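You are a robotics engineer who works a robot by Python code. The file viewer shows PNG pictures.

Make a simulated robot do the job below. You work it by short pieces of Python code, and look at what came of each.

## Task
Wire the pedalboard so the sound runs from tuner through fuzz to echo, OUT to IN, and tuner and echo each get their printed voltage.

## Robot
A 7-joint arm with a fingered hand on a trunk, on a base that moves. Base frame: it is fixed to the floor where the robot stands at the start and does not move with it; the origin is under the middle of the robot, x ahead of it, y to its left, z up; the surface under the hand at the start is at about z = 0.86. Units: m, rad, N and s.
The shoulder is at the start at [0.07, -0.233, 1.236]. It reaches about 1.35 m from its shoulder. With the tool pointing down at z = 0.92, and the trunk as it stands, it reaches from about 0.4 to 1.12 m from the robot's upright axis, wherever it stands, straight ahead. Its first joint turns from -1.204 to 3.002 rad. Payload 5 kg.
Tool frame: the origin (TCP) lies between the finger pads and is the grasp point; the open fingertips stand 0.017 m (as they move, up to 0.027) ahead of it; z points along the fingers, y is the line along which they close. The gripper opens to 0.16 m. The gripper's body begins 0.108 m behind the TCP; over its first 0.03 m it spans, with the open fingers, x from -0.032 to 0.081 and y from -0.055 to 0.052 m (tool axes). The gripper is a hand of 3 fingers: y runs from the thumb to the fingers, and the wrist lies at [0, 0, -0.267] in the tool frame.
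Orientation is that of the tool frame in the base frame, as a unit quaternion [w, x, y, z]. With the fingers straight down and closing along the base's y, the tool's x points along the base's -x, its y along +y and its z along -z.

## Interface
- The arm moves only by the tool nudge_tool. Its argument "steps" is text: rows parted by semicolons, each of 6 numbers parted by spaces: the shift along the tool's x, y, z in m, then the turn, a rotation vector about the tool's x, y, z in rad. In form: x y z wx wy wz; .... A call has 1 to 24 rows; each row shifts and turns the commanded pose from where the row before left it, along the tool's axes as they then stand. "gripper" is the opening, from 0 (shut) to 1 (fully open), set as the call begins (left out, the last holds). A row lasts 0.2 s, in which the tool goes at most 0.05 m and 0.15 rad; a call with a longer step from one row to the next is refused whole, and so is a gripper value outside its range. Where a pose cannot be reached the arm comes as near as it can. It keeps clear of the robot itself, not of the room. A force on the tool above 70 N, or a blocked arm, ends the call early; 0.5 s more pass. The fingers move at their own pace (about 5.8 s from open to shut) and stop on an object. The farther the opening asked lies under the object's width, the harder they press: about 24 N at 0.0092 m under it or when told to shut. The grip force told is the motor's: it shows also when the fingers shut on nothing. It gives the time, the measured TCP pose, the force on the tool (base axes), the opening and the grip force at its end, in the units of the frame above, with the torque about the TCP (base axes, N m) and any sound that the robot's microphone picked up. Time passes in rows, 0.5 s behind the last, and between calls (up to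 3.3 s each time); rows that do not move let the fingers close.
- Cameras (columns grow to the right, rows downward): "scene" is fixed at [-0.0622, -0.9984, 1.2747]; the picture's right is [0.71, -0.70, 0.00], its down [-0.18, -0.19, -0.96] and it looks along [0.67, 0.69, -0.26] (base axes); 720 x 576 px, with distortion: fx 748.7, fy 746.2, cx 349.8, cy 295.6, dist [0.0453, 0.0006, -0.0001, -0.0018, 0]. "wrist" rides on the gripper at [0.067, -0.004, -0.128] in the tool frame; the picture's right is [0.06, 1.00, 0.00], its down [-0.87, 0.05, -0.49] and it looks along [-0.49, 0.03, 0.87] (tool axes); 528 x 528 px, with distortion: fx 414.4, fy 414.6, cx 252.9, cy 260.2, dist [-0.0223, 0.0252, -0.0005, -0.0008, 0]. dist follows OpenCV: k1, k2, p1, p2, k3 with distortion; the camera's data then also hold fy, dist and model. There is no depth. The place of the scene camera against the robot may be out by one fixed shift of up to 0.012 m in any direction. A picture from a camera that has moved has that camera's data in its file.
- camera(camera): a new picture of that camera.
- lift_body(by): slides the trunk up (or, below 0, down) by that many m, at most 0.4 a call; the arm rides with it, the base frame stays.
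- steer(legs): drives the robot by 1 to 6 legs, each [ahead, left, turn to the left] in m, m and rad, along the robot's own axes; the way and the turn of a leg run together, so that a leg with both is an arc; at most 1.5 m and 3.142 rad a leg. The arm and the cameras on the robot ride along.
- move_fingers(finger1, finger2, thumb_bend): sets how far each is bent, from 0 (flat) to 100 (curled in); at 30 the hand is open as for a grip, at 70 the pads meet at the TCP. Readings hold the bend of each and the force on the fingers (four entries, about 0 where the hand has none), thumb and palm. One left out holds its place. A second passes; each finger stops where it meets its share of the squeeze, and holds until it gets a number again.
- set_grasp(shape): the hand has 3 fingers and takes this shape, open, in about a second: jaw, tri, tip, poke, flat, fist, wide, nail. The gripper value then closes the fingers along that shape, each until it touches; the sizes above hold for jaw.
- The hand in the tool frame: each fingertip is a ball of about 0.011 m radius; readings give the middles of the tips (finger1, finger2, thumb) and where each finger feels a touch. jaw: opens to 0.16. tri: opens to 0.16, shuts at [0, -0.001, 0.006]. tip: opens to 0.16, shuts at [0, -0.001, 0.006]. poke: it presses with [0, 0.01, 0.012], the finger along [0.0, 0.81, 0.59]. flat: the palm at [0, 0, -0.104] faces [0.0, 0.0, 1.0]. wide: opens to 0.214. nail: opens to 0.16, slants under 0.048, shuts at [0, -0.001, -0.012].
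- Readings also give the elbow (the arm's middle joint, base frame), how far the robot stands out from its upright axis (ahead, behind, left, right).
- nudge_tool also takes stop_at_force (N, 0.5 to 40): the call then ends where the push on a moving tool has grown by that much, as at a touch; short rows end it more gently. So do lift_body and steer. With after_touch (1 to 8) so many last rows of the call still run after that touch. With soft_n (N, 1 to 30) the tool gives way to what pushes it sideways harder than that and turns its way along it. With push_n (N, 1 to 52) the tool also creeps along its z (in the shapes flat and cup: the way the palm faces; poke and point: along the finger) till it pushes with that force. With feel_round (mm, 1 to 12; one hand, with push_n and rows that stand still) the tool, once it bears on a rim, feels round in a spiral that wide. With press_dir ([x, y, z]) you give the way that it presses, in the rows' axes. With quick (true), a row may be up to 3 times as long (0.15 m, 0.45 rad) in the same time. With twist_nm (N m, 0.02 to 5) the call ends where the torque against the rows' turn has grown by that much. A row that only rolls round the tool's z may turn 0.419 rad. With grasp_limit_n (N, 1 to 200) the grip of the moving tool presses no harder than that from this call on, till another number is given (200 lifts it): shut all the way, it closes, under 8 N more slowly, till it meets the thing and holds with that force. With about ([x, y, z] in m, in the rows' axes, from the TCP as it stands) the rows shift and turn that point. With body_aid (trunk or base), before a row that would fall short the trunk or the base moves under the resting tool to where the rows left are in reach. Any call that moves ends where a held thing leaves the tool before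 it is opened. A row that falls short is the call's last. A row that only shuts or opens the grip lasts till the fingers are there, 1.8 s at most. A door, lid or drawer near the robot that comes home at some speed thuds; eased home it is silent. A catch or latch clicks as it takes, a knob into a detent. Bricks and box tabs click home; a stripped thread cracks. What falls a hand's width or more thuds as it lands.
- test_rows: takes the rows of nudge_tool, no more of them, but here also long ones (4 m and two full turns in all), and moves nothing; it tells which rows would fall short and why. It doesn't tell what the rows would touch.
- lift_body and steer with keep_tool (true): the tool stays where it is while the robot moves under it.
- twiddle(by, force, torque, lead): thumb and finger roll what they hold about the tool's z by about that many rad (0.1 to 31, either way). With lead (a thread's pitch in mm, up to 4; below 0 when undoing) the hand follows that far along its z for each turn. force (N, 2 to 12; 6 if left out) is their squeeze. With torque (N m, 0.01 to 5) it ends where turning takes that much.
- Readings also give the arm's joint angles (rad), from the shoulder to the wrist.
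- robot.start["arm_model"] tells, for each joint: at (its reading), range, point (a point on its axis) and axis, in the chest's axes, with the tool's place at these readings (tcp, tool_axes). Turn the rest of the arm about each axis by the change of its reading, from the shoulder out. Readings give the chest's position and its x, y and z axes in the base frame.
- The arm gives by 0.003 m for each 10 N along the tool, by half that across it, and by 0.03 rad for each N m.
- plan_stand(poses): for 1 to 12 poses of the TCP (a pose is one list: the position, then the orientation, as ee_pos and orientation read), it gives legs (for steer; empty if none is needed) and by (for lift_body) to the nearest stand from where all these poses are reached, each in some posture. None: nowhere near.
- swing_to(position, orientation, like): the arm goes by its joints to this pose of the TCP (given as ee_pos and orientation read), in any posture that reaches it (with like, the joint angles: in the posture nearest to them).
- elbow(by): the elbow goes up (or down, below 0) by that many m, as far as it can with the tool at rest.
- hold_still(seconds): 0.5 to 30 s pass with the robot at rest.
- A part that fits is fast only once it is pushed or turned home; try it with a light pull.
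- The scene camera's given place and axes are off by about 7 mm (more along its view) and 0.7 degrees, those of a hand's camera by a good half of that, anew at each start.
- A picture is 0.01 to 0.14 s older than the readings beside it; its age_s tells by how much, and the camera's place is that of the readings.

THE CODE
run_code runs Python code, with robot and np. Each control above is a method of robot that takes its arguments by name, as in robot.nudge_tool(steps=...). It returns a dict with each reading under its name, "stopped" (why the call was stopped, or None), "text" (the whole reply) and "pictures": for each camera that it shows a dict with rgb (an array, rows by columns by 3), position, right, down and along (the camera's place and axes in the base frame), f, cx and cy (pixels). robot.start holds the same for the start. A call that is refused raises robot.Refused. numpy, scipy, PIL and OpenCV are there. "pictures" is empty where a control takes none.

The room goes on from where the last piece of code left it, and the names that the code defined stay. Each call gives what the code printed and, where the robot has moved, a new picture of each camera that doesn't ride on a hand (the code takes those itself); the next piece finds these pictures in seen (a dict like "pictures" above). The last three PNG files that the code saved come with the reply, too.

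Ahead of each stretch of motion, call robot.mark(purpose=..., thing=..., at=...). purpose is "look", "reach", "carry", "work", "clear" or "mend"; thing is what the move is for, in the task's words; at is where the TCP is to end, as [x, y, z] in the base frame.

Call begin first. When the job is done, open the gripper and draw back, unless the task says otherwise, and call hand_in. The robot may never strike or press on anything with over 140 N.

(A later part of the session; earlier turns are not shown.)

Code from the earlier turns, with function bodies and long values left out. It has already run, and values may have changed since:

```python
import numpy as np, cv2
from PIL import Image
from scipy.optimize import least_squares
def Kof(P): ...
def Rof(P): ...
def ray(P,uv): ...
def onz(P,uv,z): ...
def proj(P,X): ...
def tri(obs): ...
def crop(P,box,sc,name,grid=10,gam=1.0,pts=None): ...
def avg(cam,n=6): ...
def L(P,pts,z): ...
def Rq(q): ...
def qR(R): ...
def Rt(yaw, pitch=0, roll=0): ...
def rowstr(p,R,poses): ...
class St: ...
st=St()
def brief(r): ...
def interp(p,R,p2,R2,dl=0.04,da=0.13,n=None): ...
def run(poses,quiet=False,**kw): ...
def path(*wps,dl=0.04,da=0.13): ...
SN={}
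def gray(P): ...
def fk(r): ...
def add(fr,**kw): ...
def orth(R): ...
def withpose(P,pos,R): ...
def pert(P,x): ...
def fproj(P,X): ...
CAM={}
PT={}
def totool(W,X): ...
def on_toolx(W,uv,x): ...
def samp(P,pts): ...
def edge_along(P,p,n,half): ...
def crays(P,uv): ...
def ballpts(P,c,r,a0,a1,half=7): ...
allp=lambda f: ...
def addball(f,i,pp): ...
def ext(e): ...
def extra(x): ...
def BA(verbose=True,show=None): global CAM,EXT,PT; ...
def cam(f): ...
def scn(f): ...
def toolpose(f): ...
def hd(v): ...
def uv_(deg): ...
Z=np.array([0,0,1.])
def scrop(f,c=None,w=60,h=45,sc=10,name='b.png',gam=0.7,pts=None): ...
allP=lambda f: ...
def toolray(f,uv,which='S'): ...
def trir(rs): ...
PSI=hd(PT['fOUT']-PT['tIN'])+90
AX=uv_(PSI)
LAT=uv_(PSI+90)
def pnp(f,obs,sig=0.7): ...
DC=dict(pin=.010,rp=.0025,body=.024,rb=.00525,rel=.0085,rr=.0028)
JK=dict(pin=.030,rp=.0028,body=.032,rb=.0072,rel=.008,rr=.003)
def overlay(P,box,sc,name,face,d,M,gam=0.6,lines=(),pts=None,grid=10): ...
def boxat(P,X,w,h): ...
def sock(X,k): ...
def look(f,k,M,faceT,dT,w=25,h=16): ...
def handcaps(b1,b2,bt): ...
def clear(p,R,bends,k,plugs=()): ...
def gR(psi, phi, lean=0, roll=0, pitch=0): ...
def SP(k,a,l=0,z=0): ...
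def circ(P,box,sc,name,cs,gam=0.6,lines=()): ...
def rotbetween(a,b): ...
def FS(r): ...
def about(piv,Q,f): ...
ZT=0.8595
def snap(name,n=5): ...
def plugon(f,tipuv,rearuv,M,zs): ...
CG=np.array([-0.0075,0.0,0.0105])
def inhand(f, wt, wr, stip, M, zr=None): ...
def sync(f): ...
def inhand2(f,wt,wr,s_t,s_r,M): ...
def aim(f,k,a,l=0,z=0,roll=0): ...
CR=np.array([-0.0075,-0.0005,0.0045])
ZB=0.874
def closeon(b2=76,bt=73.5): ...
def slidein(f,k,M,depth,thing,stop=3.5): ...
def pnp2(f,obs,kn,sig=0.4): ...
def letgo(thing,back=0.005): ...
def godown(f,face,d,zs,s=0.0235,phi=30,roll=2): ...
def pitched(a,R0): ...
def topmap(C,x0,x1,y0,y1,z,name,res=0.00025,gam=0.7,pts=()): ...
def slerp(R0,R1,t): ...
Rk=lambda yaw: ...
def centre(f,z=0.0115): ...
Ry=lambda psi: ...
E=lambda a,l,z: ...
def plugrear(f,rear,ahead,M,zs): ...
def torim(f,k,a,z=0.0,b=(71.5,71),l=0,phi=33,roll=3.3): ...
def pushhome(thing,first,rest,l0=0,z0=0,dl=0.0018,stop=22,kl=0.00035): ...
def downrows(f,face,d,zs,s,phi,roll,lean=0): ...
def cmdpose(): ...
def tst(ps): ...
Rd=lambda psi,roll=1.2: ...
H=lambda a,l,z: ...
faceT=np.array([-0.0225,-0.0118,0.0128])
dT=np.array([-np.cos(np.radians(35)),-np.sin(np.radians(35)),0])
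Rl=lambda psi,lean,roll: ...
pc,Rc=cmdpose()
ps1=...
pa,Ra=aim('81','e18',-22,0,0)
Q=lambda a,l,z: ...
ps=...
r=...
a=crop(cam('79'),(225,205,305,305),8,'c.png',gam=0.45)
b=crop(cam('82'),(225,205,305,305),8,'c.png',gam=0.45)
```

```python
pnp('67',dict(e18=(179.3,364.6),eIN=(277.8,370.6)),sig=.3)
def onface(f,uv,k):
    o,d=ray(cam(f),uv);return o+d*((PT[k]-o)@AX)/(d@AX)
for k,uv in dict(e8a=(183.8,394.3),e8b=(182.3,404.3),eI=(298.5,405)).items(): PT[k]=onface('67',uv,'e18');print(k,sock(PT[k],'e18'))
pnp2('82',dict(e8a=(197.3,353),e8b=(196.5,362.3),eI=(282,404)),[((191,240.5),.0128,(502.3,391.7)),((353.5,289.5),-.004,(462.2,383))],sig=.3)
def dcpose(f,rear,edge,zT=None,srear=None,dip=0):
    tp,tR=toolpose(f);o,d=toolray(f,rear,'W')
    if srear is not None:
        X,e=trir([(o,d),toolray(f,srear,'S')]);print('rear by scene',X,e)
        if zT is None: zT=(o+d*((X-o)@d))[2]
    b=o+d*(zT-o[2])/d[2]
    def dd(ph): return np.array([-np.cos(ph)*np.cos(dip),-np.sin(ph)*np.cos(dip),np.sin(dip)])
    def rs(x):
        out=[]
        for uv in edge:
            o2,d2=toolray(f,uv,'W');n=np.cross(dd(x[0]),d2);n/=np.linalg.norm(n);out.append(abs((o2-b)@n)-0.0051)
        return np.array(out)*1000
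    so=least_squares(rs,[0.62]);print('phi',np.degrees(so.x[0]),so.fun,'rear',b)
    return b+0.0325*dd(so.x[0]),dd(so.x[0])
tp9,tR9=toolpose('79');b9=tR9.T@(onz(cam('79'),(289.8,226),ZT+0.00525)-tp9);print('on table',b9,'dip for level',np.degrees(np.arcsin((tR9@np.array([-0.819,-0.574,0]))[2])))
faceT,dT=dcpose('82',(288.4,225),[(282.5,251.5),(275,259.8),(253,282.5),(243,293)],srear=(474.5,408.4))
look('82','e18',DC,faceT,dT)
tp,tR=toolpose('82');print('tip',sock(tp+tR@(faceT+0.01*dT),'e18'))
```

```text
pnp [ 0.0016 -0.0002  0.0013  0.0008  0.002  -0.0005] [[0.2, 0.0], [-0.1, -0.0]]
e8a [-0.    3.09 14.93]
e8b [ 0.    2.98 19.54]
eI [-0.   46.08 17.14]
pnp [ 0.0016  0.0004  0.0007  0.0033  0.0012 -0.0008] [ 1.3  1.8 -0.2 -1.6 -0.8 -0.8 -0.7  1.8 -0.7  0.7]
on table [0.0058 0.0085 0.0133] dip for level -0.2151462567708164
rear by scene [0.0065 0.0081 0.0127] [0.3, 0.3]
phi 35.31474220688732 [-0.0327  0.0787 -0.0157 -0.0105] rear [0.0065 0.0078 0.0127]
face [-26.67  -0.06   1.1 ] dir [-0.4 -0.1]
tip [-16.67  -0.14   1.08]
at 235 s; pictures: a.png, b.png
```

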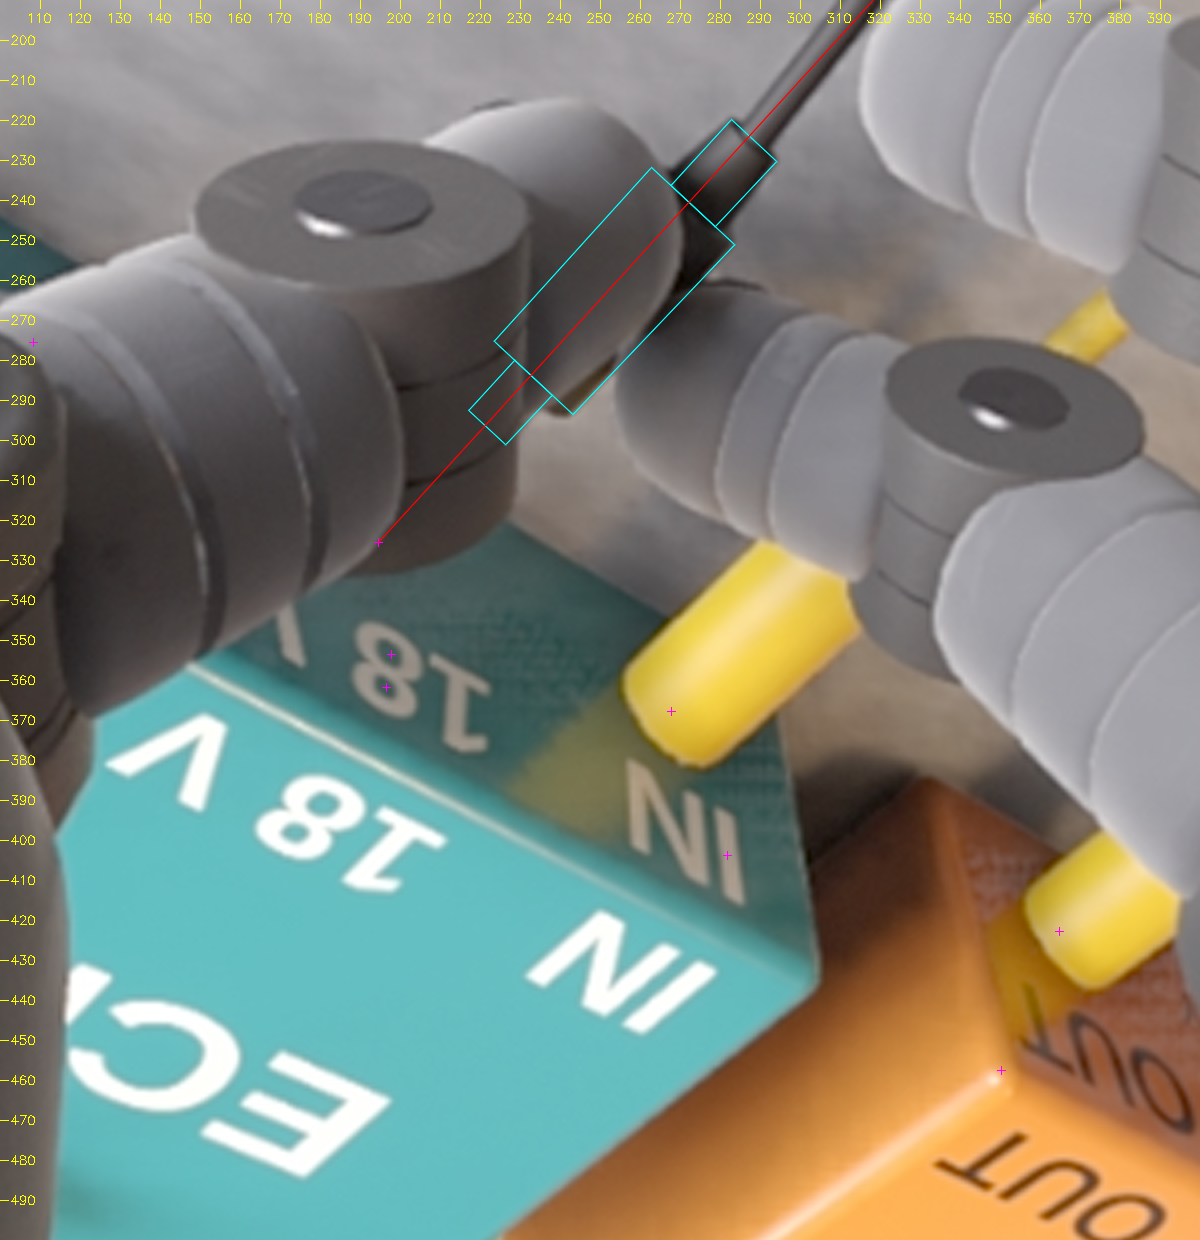

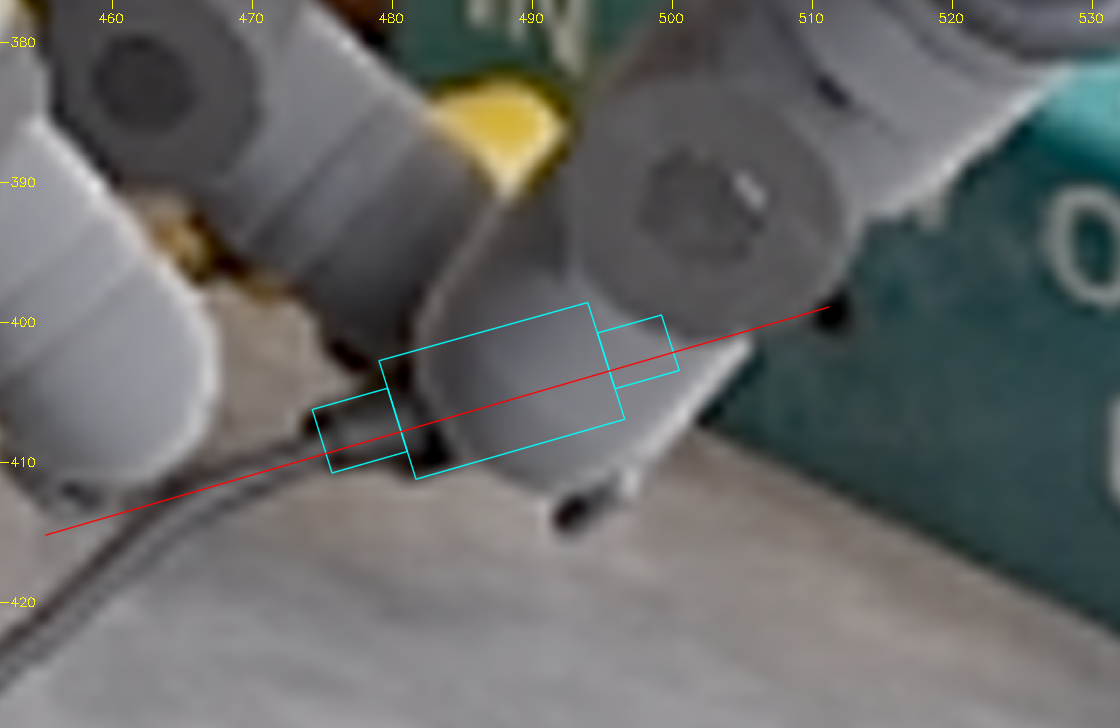

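```python
for roll in(1,-4,-8,-12,-16):
    R=gR(PSI,35.3,0,roll);print(roll,clear(SP('e18',-4.5)-R@faceT,R,(62,72,71),'e18',[(40,JK)]),clear(SP('e18',-5)-R@faceT,R,(58,69,69.5),'e18',[(40,JK)]))
for phi in(35,38):
  for roll in(2,-4,-8):
    R=gR(PSI,phi,0,roll);print('rim',phi,roll,clear(SP('e18',-31)-R@CR,R,(58,71,71.5),'e18',[(40,JK)]),clear(SP('e18',-38)-R@CR,R,(58,69,69.5),'e18',[(40,JK)]))
for f in('9','10'):
    tp,tR=toolpose(f);print(f,clear(tp,tR,(66,72,71.5),'t12'))
```

```text
1 {'box': (-0.7, 'th'), 'board': (13.0, 'th'), 'plug40': (8.3, 'f2')} {'box': (-1.4, 'th'), 'board': (13.0, 'th'), 'plug40': (5.0, 'f2')}
-4 {'box': (0.3, 'th'), 'board': (12.7, 'f1'), 'plug40': (5.9, 'f2')} {'box': (-0.5, 'th'), 'board': (12.2, 'f1'), 'plug40': (2.8, 'f2')}
-8 {'box': (0.7, 'th'), 'board': (11.8, 'f1'), 'plug40': (3.7, 'f2')} {'box': (-0.0, 'th'), 'board': (10.8, 'f1'), 'plug40': (0.8, 'f2')}
-12 {'box': (1.1, 'th'), 'board': (11.0, 'f1'), 'plug40': (1.2, 'f2')} {'box': (0.5, 'th'), 'board': (9.5, 'f1'), 'plug40': (-1.2, 'f2')}
-16 {'box': (1.5, 'th'), 'board': (10.2, 'f1'), 'plug40': (-1.4, 'f2')} {'box': (1.1, 'th'), 'board': (8.2, 'f1'), 'plug40': (-3.5, 'f2')}
rim 35 2 {'box': (5.7, 'th'), 'board': (4.6, 'th'), 'plug40': (4.5, 'f2')} {'box': (10.8, 'th'), 'board': (4.5, 'th'), 'plug40': (6.7, 'f2')}
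rim 35 -4 {'box': (7.0, 'th'), 'board': (4.2, 'f1'), 'plug40': (2.5, 'f2')} {'box': (12.2, 'th'), 'board': (4.2, 'f1'), 'plug40': (5.9, 'f2')}
rim 35 -8 {'box': (7.7, 'th'), 'board': (2.9, 'f1'), 'plug40': (1.2, 'f2')} {'box': (12.9, 'th'), 'board': (2.9, 'f1'), 'plug40': (5.4, 'f2')}
rim 38 2 {'box': (4.2, 'th'), 'board': (4.6, 'th'), 'plug40': (5.1, 'f2')} {'box': (9.1, 'th'), 'board': (4.5, 'th'), 'plug40': (7.5, 'f2')}
rim 38 -4 {'box': (5.5, 'th'), 'board': (4.3, 'f1'), 'plug40': (3.4, 'f2')} {'box': (10.5, 'th'), 'board': (4.3, 'f1'), 'plug40': (6.9, 'f2')}
rim 38 -8 {'box': (6.3, 'th'), 'board': (3.1, 'f1'), 'plug40': (2.2, 'f2')} {'box': (11.3, 'th'), 'board': (3.1, 'f1'), 'plug40': (6.5, 'f2')}
9 {'box': (3.9, 'th'), 'board': (13.3, 'th')}
10 {'box': (0.7, 'th'), 'board': (14.3, 'th')}
at 235 s; pictures: none, as the robot has not moved
```

```python
p,R=aim('82','e18',-13,0,0,roll=-4)
robot.mark(purpose='work',thing='short power lead',at=(p+0.009*AX).tolist())
r=run(path((p,R,0.004)))
snap('83')
look('83','e18',DC,faceT,dT)
crop(cam('83'),(150,300,330,440),7,'c.png',gam=0.6,pts=allP('83'))
```

```text
t 236.1 p [0.6462, -0.51, 0.9074] ypr [23.64 -0.94 -1.68] F [-0.7, 0.1, -0.4] T [0.0, 0.0, 0.05] gap 0.0246 gf 8.6 stop None
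   tips [[0.0152, 0.0278, 0.0057], [-0.0148, 0.0066, 0.0039], [-0.0003, -0.0101, 0.0038]] ff [0.0, 8.9, 0.1, 0.1, 8.6, 0.0] q [1.682, 1.131, -2.114, 1.859, -1.157, -0.105, 0.286]
    touch : [None, [-0.0091, 0.0048, 0.015], [-0.004, -0.0038, 0.0104]]
    joints allow a turn about the tool's z of : [2.793, -3.316]
frames used 4
face [-11.09  -1.78   0.28] dir [-0.  0.]
at 236 s; pictures: scene, a.png, b.png, c.png
```

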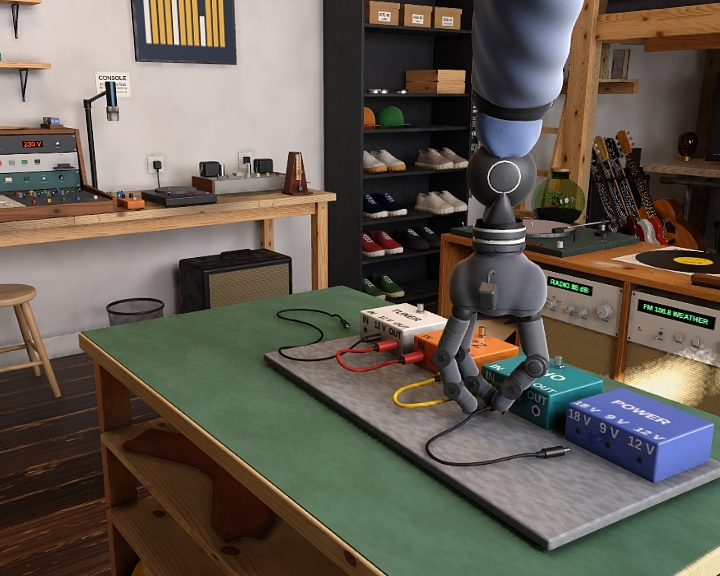

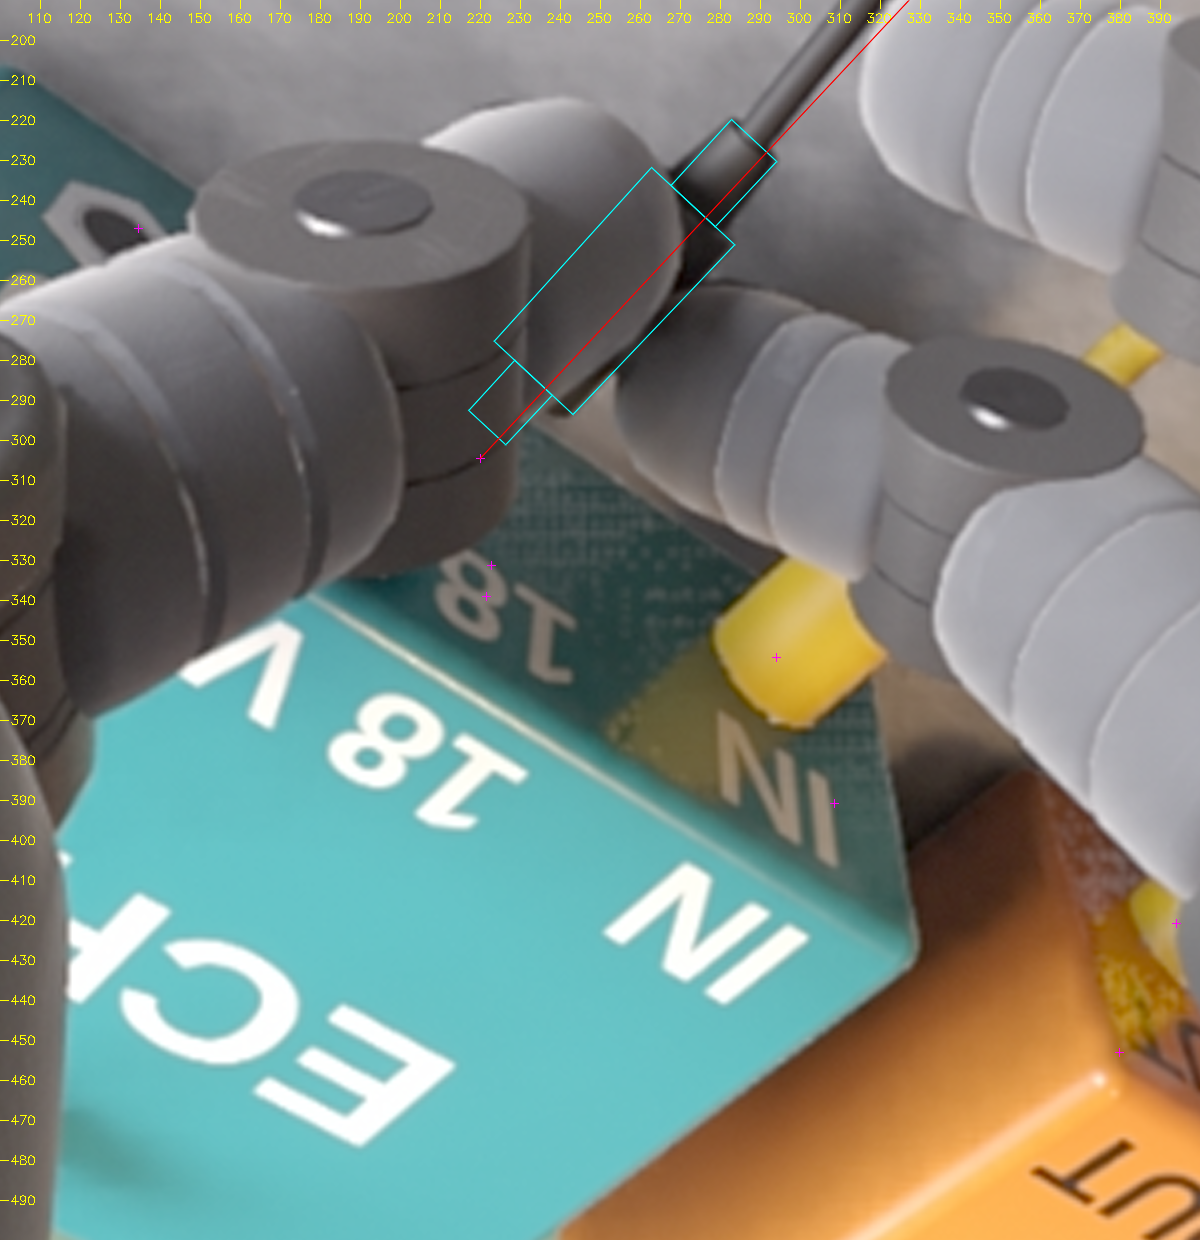

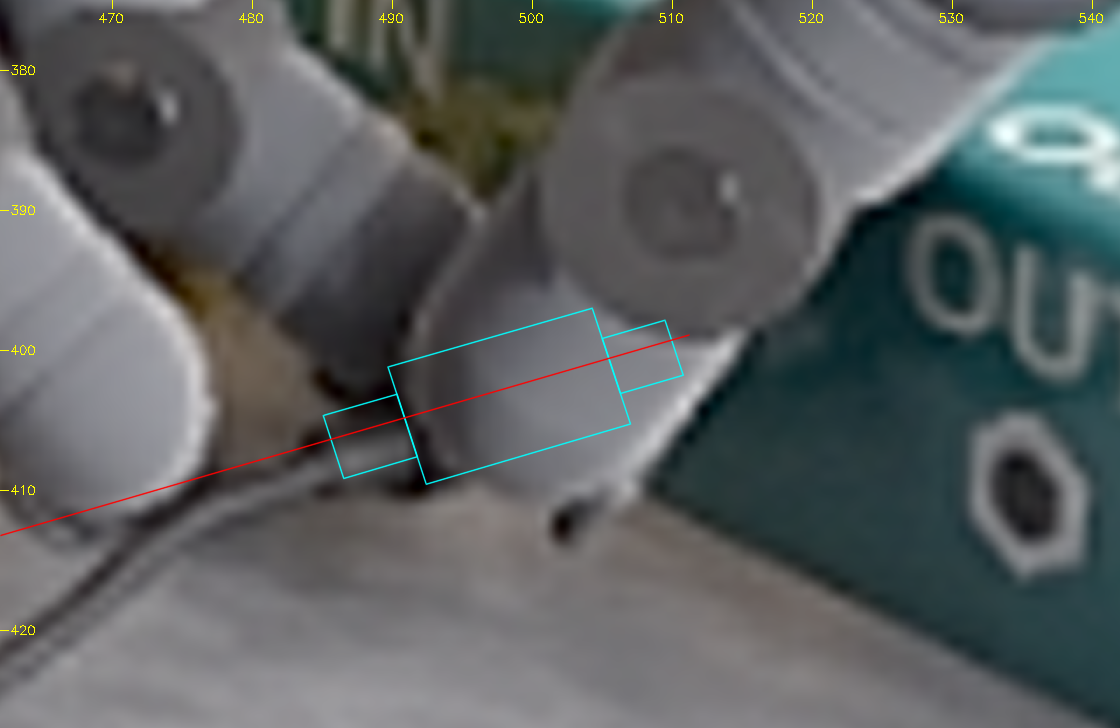

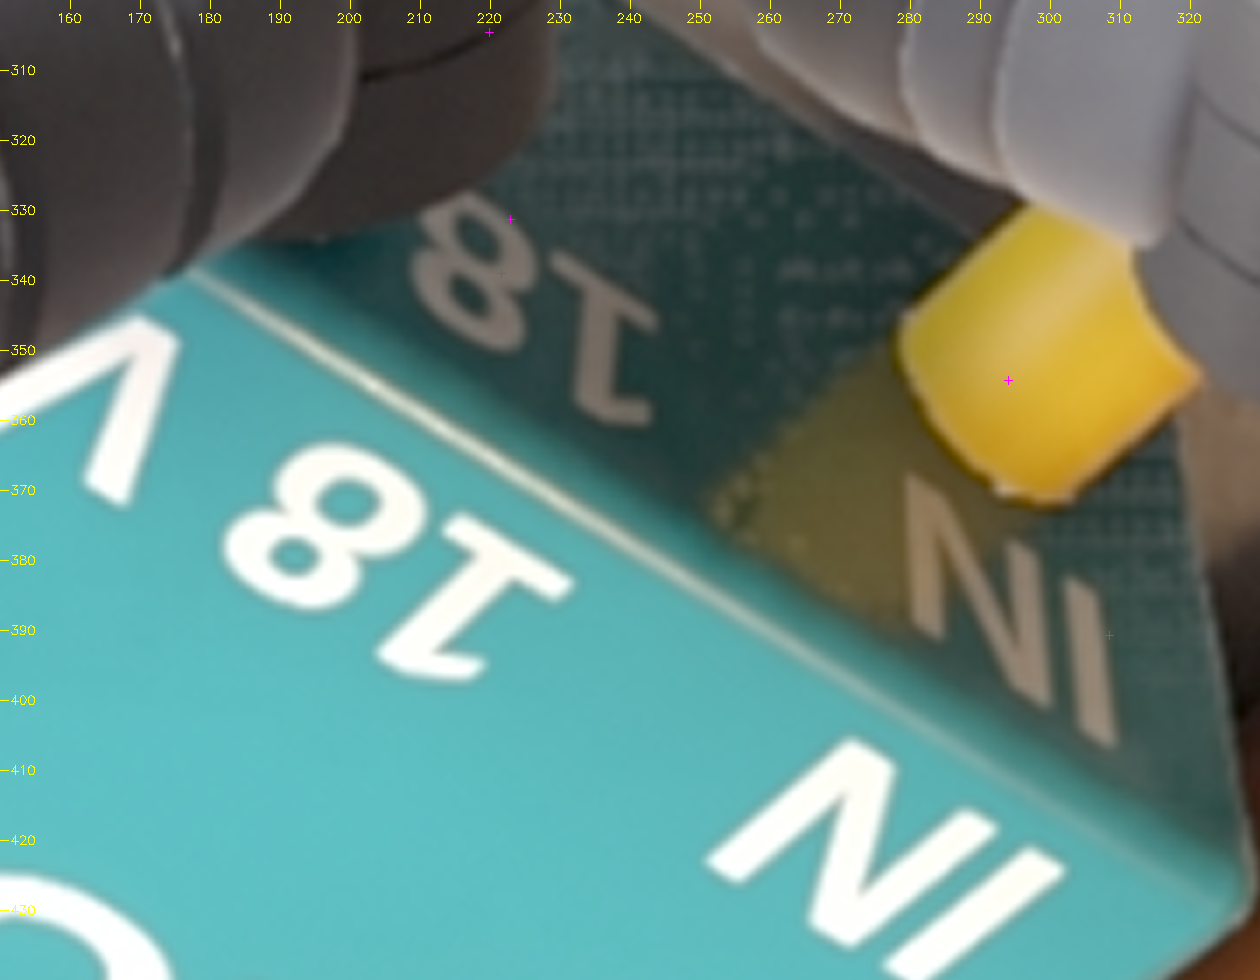

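```python
pnp2('83',dict(e8a=(218.2,333.7),e8b=(217,342.7),eI=(306,394.7),eOUT=(129,248)),[((191,240.5),.0128,(510.8,389.5)),((353.5,289.5),-.004,(471,383.3)),((288.4,225),.0065,(485,407.3))],sig=.4)
tp,tR=toolpose('83');s=sock(tp+tR@(faceT+0.01*dT),'e18');print('tip',s)
if abs(s[1])<2 and abs(s[2])<2:
    s=s/1000;home=st.p-s[1]*LAT-s[2]*Z+(0.01-s[0])*AX
    r=run(path((home-0.0115*AX,None,0.0015),(home-0.003*AX,None,0.0011)),stop_at_force=3.0);FS(r)
    print((st.p-home)@AX)
    snap('84')
    look('84','e18',DC,faceT,dT)
    crop(cam('84'),(150,290,330,430),7,'c.png',gam=0.6,pts=allP('84'))
```

```text
pnp [ 0.0011 -0.0001  0.0019  0.0038  0.0015 -0.0009] [ 1.   0.8  0.4 -2.3 -1.4 -1.1  0.6  1.3 -0.3  1.3 -1.2  1.7 -0.9  2.1]
tip [-1.7  -0.51 -1.85]
t 237.7 p [0.6519, -0.5095, 0.9098] ypr [23.78 -0.94 -1.68] F [0.8, 0.6, 0.0] T [-0.02, 0.05, -0.01] gap 0.022 gf 0.0 stop stopped in row 7: the held thing left the tool; the commanded pose is now the measured one
   tips [[0.0152, 0.0278, 0.0057], [-0.0149, 0.0049, 0.0027], [0.0005, -0.0071, 0.0039]] ff [0.0, 0.0, 0.0, 0.0, 0.0, 0.1] q [1.682, 1.122, -2.108, 1.848, -1.161, -0.098, 0.283]
    joints allow a turn about the tool's z of : [2.793, -3.316]
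    stopped in row 7 : the held thing left the tool; the commanded pose is now the measured one
   F along,lat,z [0.7 0.7 0. ]
-0.005229026475963103
face [-5.87 -1.07  1.92] dir [-0.1  0.2]
at 238 s; pictures: scene, a.png, b.png, c.png
```

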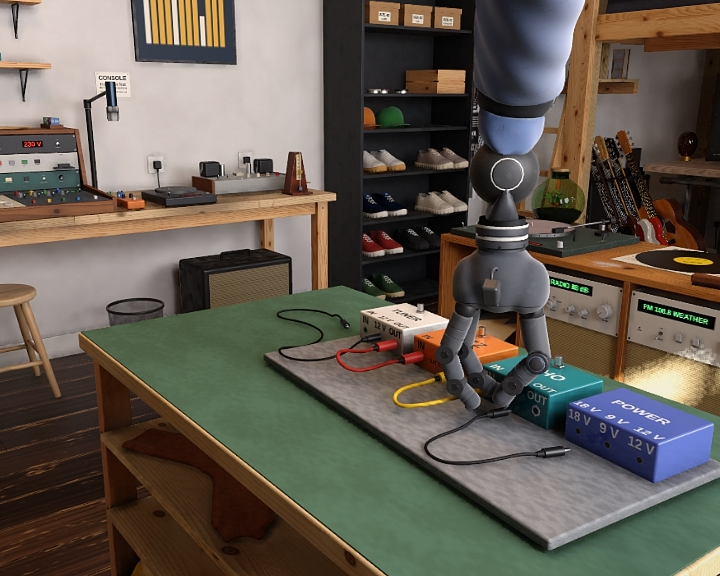

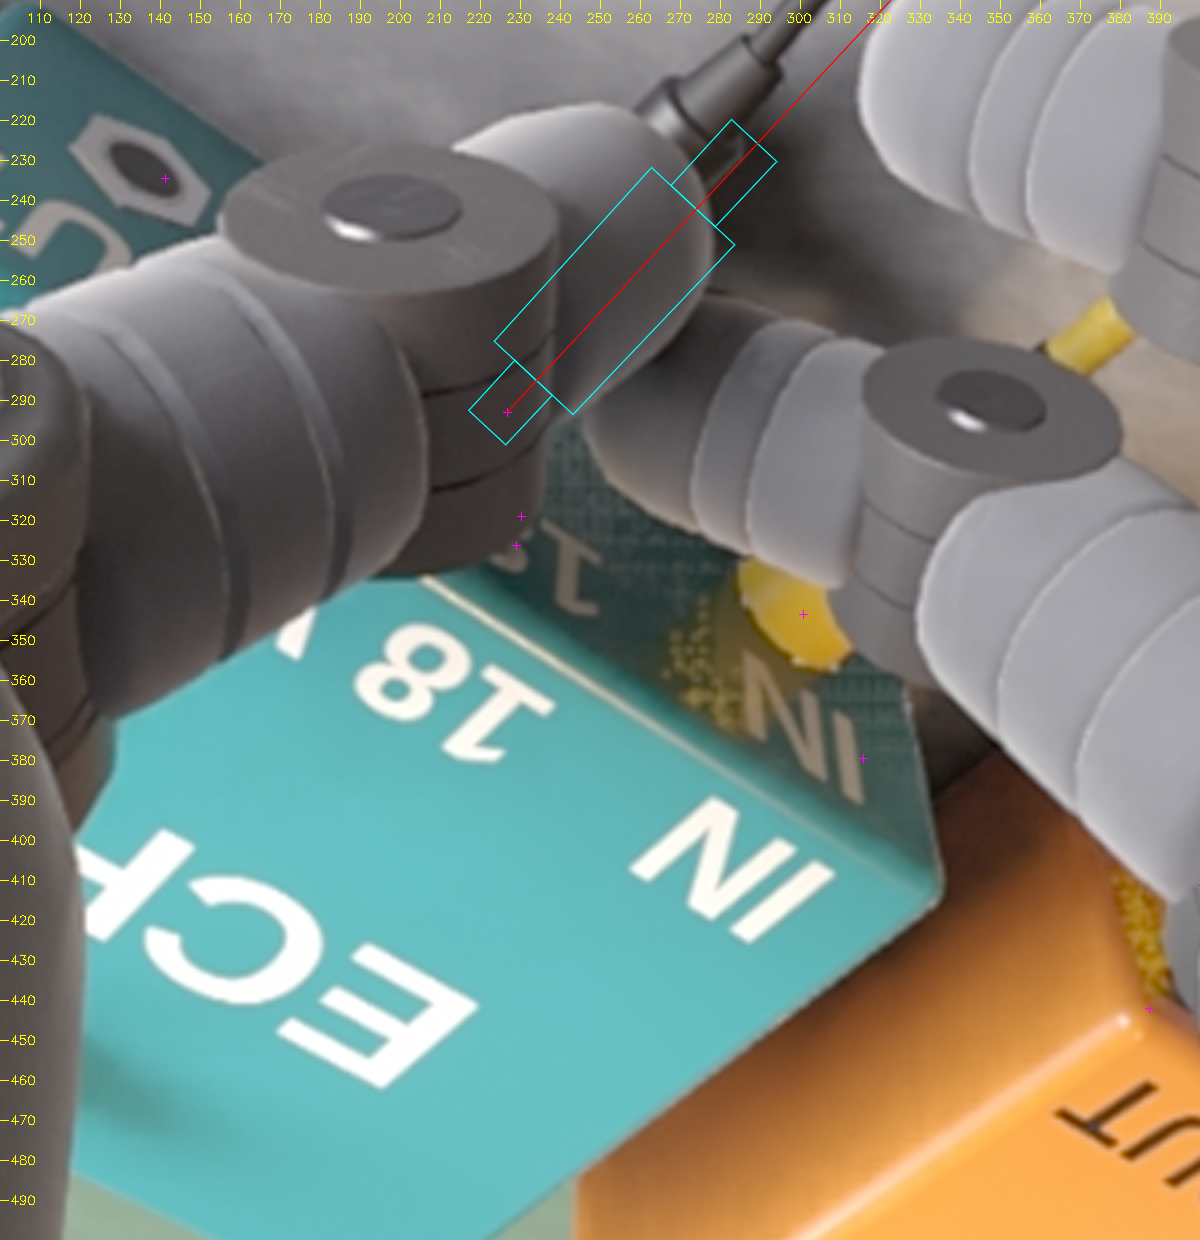

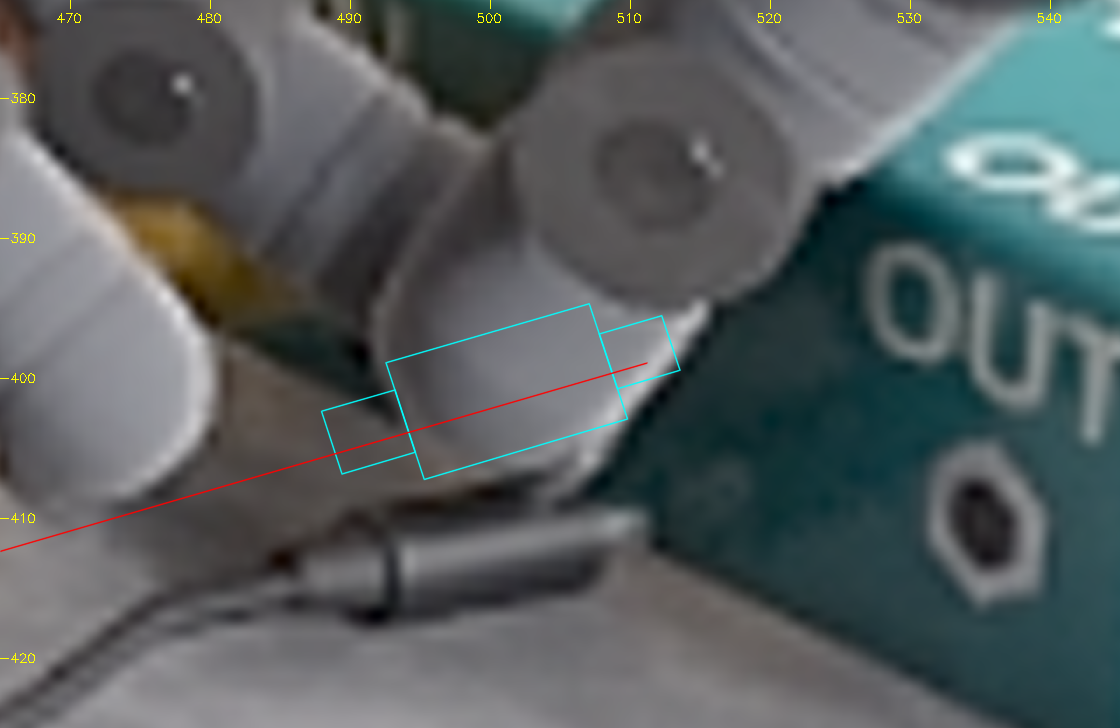

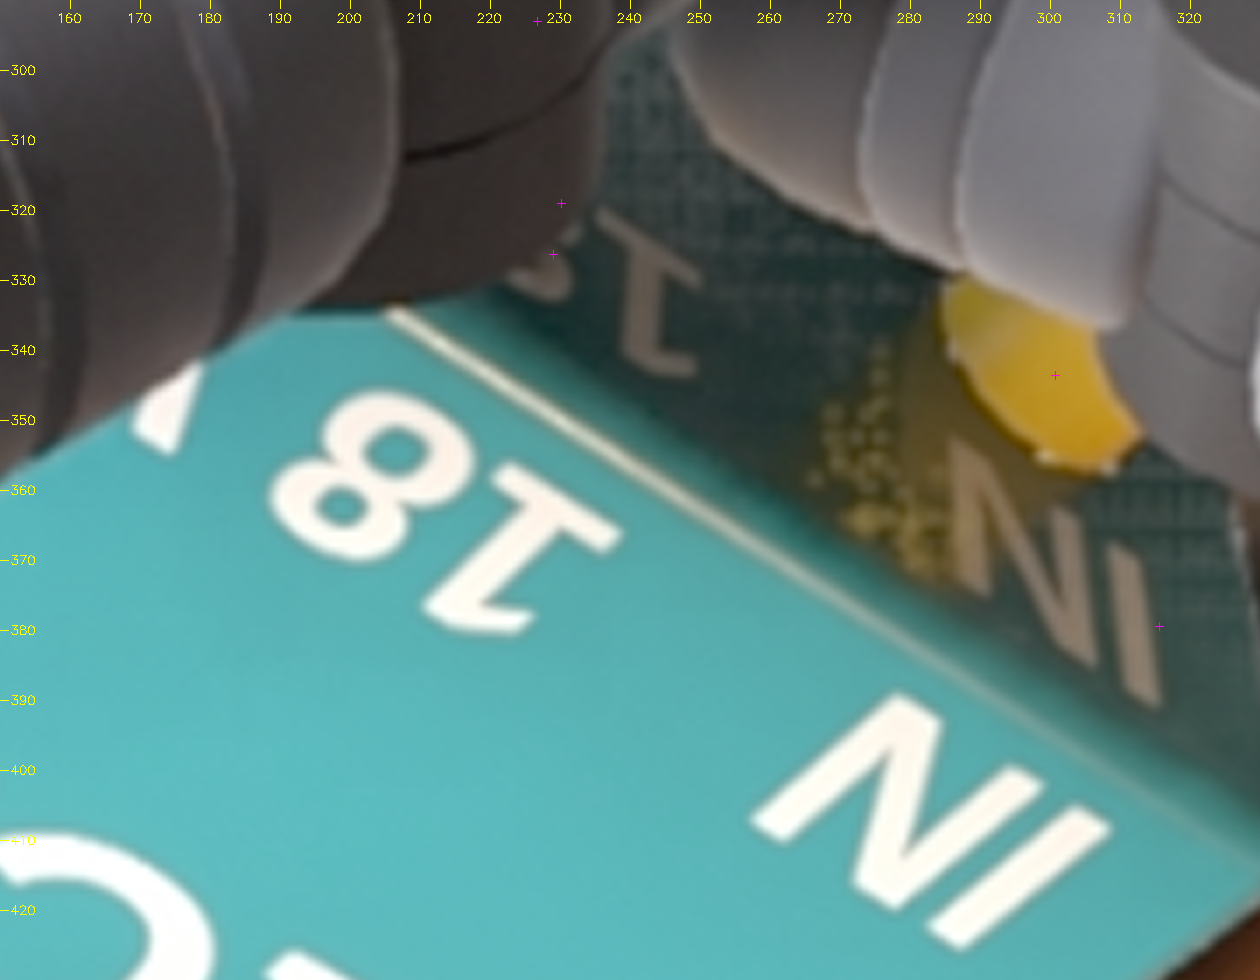

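```python
pnp2('84',dict(eI=(312.3,379.5),eOUT=(136,232.3)),[((198,241.5),.0128,(511.8,385.5)),((348,290),-.004,(475.2,380))],sig=.4)
b,e=tri([(cam('84'),(291,204)),(CAM['S'],(485.8,414.3))]);t=onz(CAM['S'],(509.5,411),ZB+0.00525);print(sock(b,'e18'),e,sock(t,'e18'),np.linalg.norm(t-b),hd(t-b)-PSI)
print(sock(onz(CAM['S'],(485.8,414.3),ZB+0.00525),'e18'))
Aface,Ad=plugrear('84',(291,204),(275.5,219),DC,ZB);print(sock(Aface,'e18'))
Ad=(t-b);Ad[2]=0;Ad/=np.linalg.norm(Ad);Aface=b+0.0325*Ad;Aface[2]=ZB+0.00525
for phi,roll,s_ in((28,1.2,.018),(34,1.2,.018),(34,4,.019),(34,8,.019),(40,4,.019)):
    R=gR(hd(Ad),phi,0,roll);p=Aface-s_*Ad-R@CG;p[2]=ZB+0.019
    print(phi,roll,clear(p,R,(62,68,67),'e18',[(40,JK)]),clear(p,R,(62,71.5,71),'e18',[(40,JK)]))
overlay(scn('84'),(470,390,530,430),18,'a.png',Aface,Ad,DC)
```

```text
pnp [ 0.0013  0.0009  0.0013  0.0018  0.0014 -0.001 ] [-0.5 -1.2  0.8  0.5 -0.2  1.4 -0.8  1.2]
[-42.32  -0.79 -10.13] [0.2, 0.2] [ -3.51  -1.84 -14.75] 0.03910498566749132 -1.5572319270495818
[-35.09   6.45 -14.75]
heading -15.3 dist 8.7
[ -8.99  -1.43 -14.75]
28 1.2 {'box': (3.3, 'th'), 'board': (-0.8, 'th'), 'plug40': (-2.6, 'f2')} {'box': (5.4, 'th'), 'board': (-0.6, 'th'), 'plug40': (-0.4, 'f2')}
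34 1.2 {'box': (-0.7, 'th'), 'board': (-0.8, 'th'), 'plug40': (-1.0, 'f2')} {'box': (1.9, 'th'), 'board': (-0.6, 'th'), 'plug40': (0.7, 'f2')}
34 4 {'box': (-0.2, 'th'), 'board': (-1.6, 'th'), 'plug40': (0.8, 'f2')} {'box': (2.1, 'th'), 'board': (-1.2, 'th'), 'plug40': (2.7, 'f2')}
34 8 {'box': (-1.2, 'th'), 'board': (-2.8, 'th'), 'plug40': (2.6, 'f2')} {'box': (1.2, 'th'), 'board': (-1.9, 'th'), 'plug40': (5.2, 'f2')}
40 4 {'box': (-4.1, 'th'), 'board': (-1.6, 'th'), 'plug40': (2.7, 'f2')} {'box': (-1.3, 'th'), 'board': (-1.2, 'th'), 'plug40': (4.5, 'f2')}
at 238 s; pictures: a.png
```

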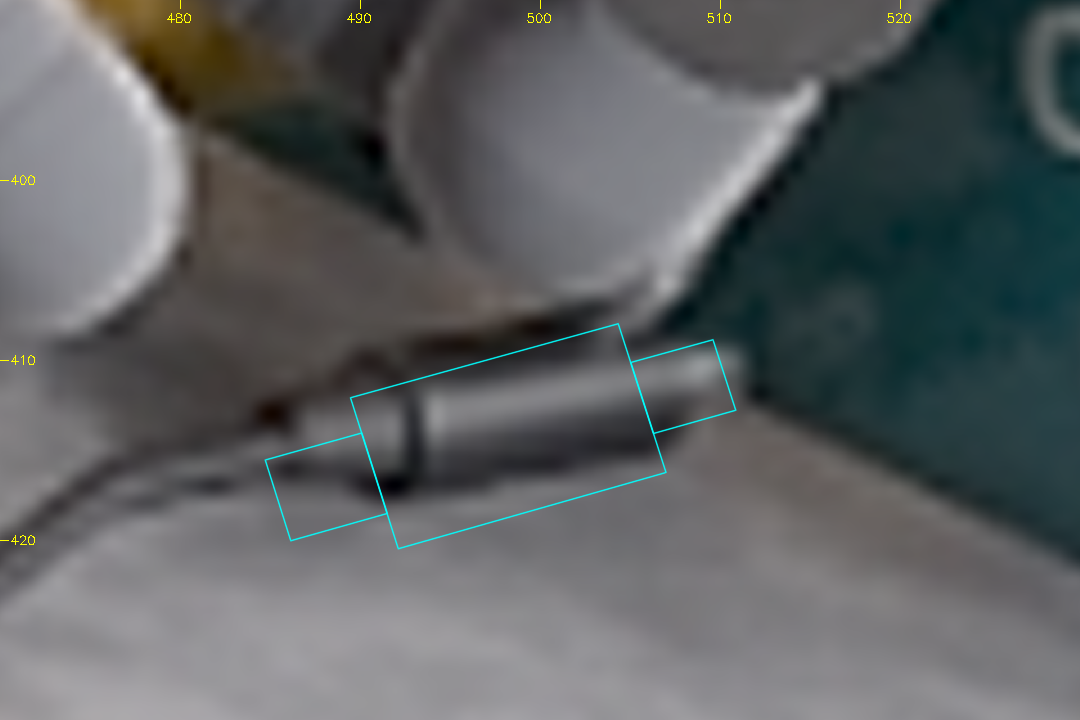

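```python
R=gR(hd(Ad),31,2,4);p=Aface-0.019*Ad-R@CG;p[2]=ZB+0.0208
print(clear(p,R,(62,68.3,68),'e18',[(40,JK)]))
tp,tR=toolpose('84');ph=p+0.012*Z-0.001*AX+(st.p-tp);print(sock(ph,'e18'),sock(st.p,'e18'))
robot.mark(purpose='mend',thing='short power lead',at=p.tolist())
r=run(path((ph,R@tR.T@st.R,0.004),da=0.07),quiet=True)
r=robot.move_fingers(finger2=68,thumb_bend=67.8);st.last=r;brief(r)
snap('85')
overlay(cam('85'),(110,170,340,420),5,'a.png',Aface,Ad,DC,pts=np.r_[allP('85'),centre('85',0.0245)])
scrop('85',w=45,h=35,sc=14)
```

```text
{'box': (4.6, 'th'), 'board': (0.4, 'th'), 'plug40': (1.2, 'f2')}
[-37.08  -7.84  14.91] [-29.01  -3.69  15.8 ]
t 239.6 p [0.6431, -0.512, 0.9093] ypr [17.88  3.97  2.39] F [-0.6, -0.6, 0.8] T [-0.04, 0.0, -0.03] gap 0.032 gf 0.1 stop None
   tips [[0.0152, 0.0278, 0.0057], [-0.014, 0.0153, 0.0054], [0.0006, -0.0179, 0.0054]] ff [0.0, 0.0, 0.1, 0.1, 0.0, 0.0] q [1.665, 1.21, -2.08, 1.876, -1.08, -0.08, 0.319]
    mean force : [0.43, 0.1, 0.06]
frames used 4
at 240 s; pictures: scene, a.png, b.png
```

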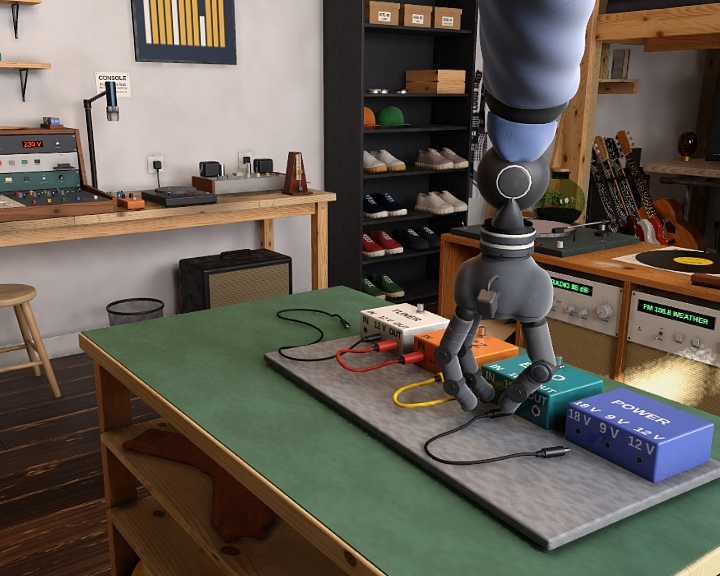

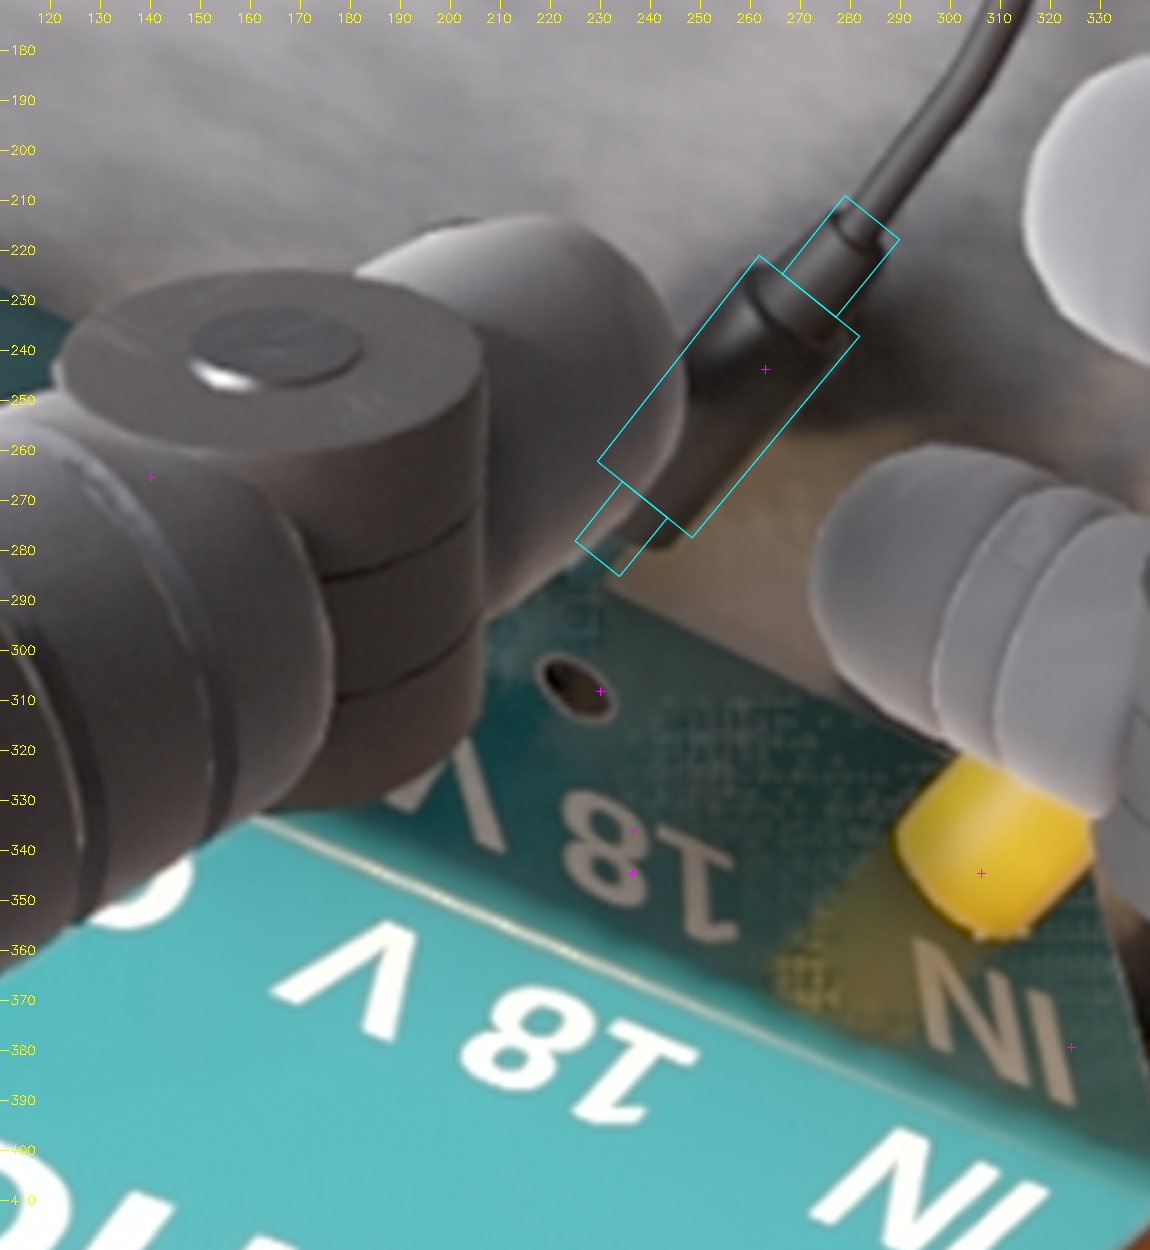

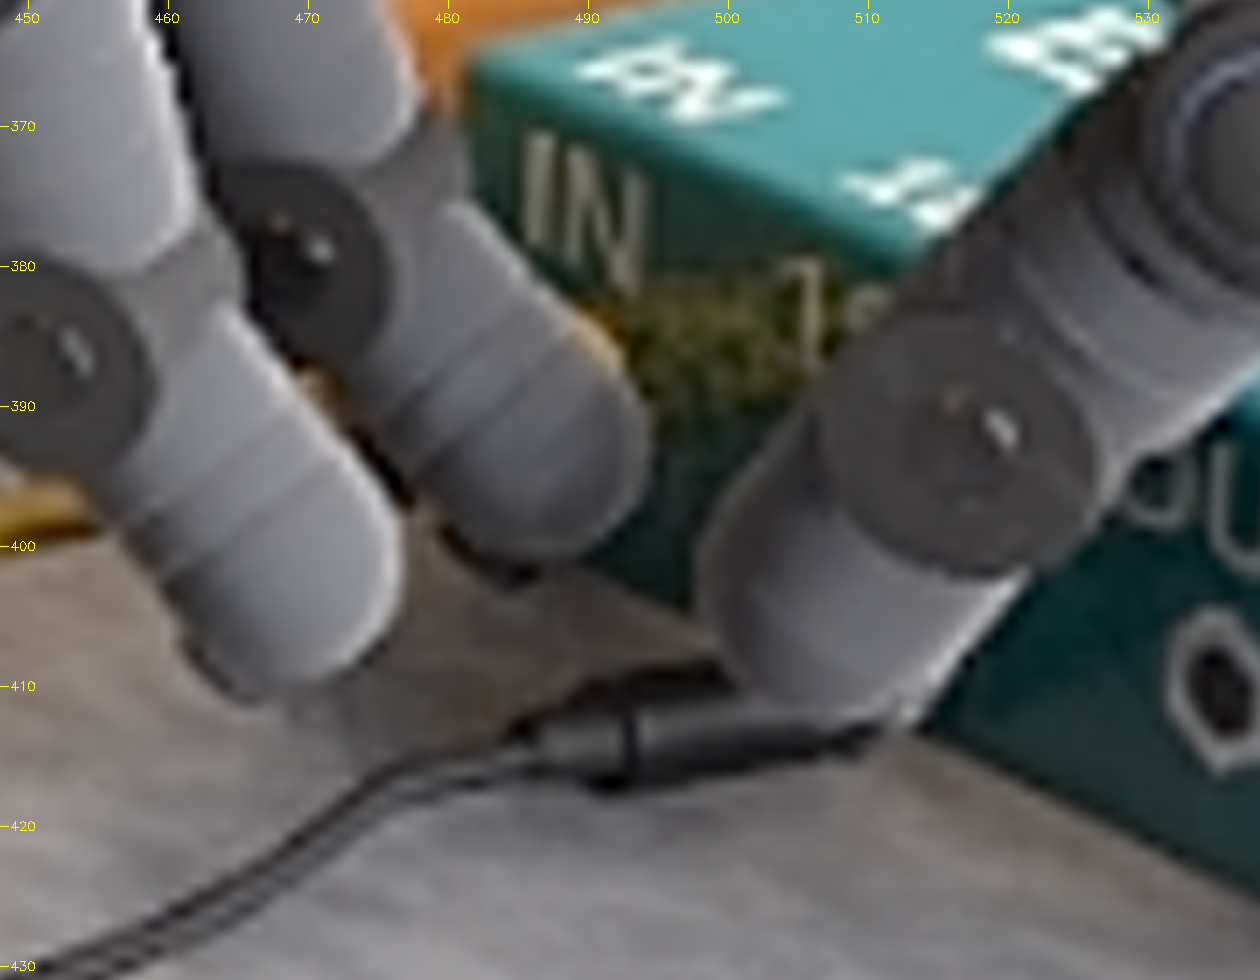

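```python
pnp2('85',dict(e18=(225.2,307.3),e8a=(231.3,336),e8b=(231,344.5),eI=(320.2,379.5)),[((165,239.5),.0128,(516.7,393.3))],sig=.4)
b,e=tri([(cam('85'),(281.8,216)),(CAM['S'],(485.8,414.3))]);print(sock(b,'e18'),e)
tp,tR=toolpose('85');pin=b+0.014*Ad;pin[2]=ZB+0.008
p=pin-tR@np.array([-0.0075,0.0003,0.0115]);p[2]=ZB+0.0205;print(sock(p,'e18'),sock(tp,'e18'),clear(p,tR,(62,68,67.2),'e18',[(40,JK)]))
p=p+st.p-tp
r=run(path((p+0.004*Z,None,0.004),(p-0.003*Z,None,0.001)),stop_at_force=2.5);FS(r)
snap('86')
crop(cam('86'),(170,180,340,380),6,'a.png',gam=0.55,pts=np.r_[allP('86'),centre('86',0.012)])
scrop('86',w=45,h=35,sc=14)
```

```text
pnp [ 0.0018  0.0004  0.0012  0.0003  0.0009 -0.0006] [-0.1  1.1  0.5 -0.5  0.5 -0.7 -0.7 -0.  -0.7  1. ]
[-42.87  -1.22  -9.83] [0.3, 0.3]
[-35.67  -6.32   0.5 ] [-36.12  -5.28  13.4 ] {'box': (3.9, 'th'), 'board': (0.0, 'th'), 'plug40': (1.5, 'f2')}
t 242.2 p [0.6437, -0.5135, 0.8959] ypr [17.89  3.73  2.31] F [0.1, -1.0, 1.1] T [-0.03, 0.02, 0.01] gap 0.0322 gf 0.2 stop stopped in row 10: the force on the tool changed by as much as was asked; the commanded pose now lies on the row's line, as far along as the tool got
   tips [[0.0152, 0.0278, 0.0057], [-0.014, 0.0153, 0.0054], [0.0006, -0.0179, 0.0054]] ff [0.1, 0.0, 0.0, 0.1, 1.7, 0.1] q [1.641, 1.203, -2.08, 1.862, -1.059, -0.087, 0.311]
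    touch : [None, None, [0.0067, -0.0201, 0.0188]]
    joints allow a turn about the tool's z of : [2.618, -3.316]
    stopped in row 10 : the force on the tool changed by as much as was asked; the commanded pose now lies on the row's line, as far along as the tool got
   F along,lat,z [ 0.3 -1.   1.1]
at 242 s; pictures: scene, a.png, b.png
```

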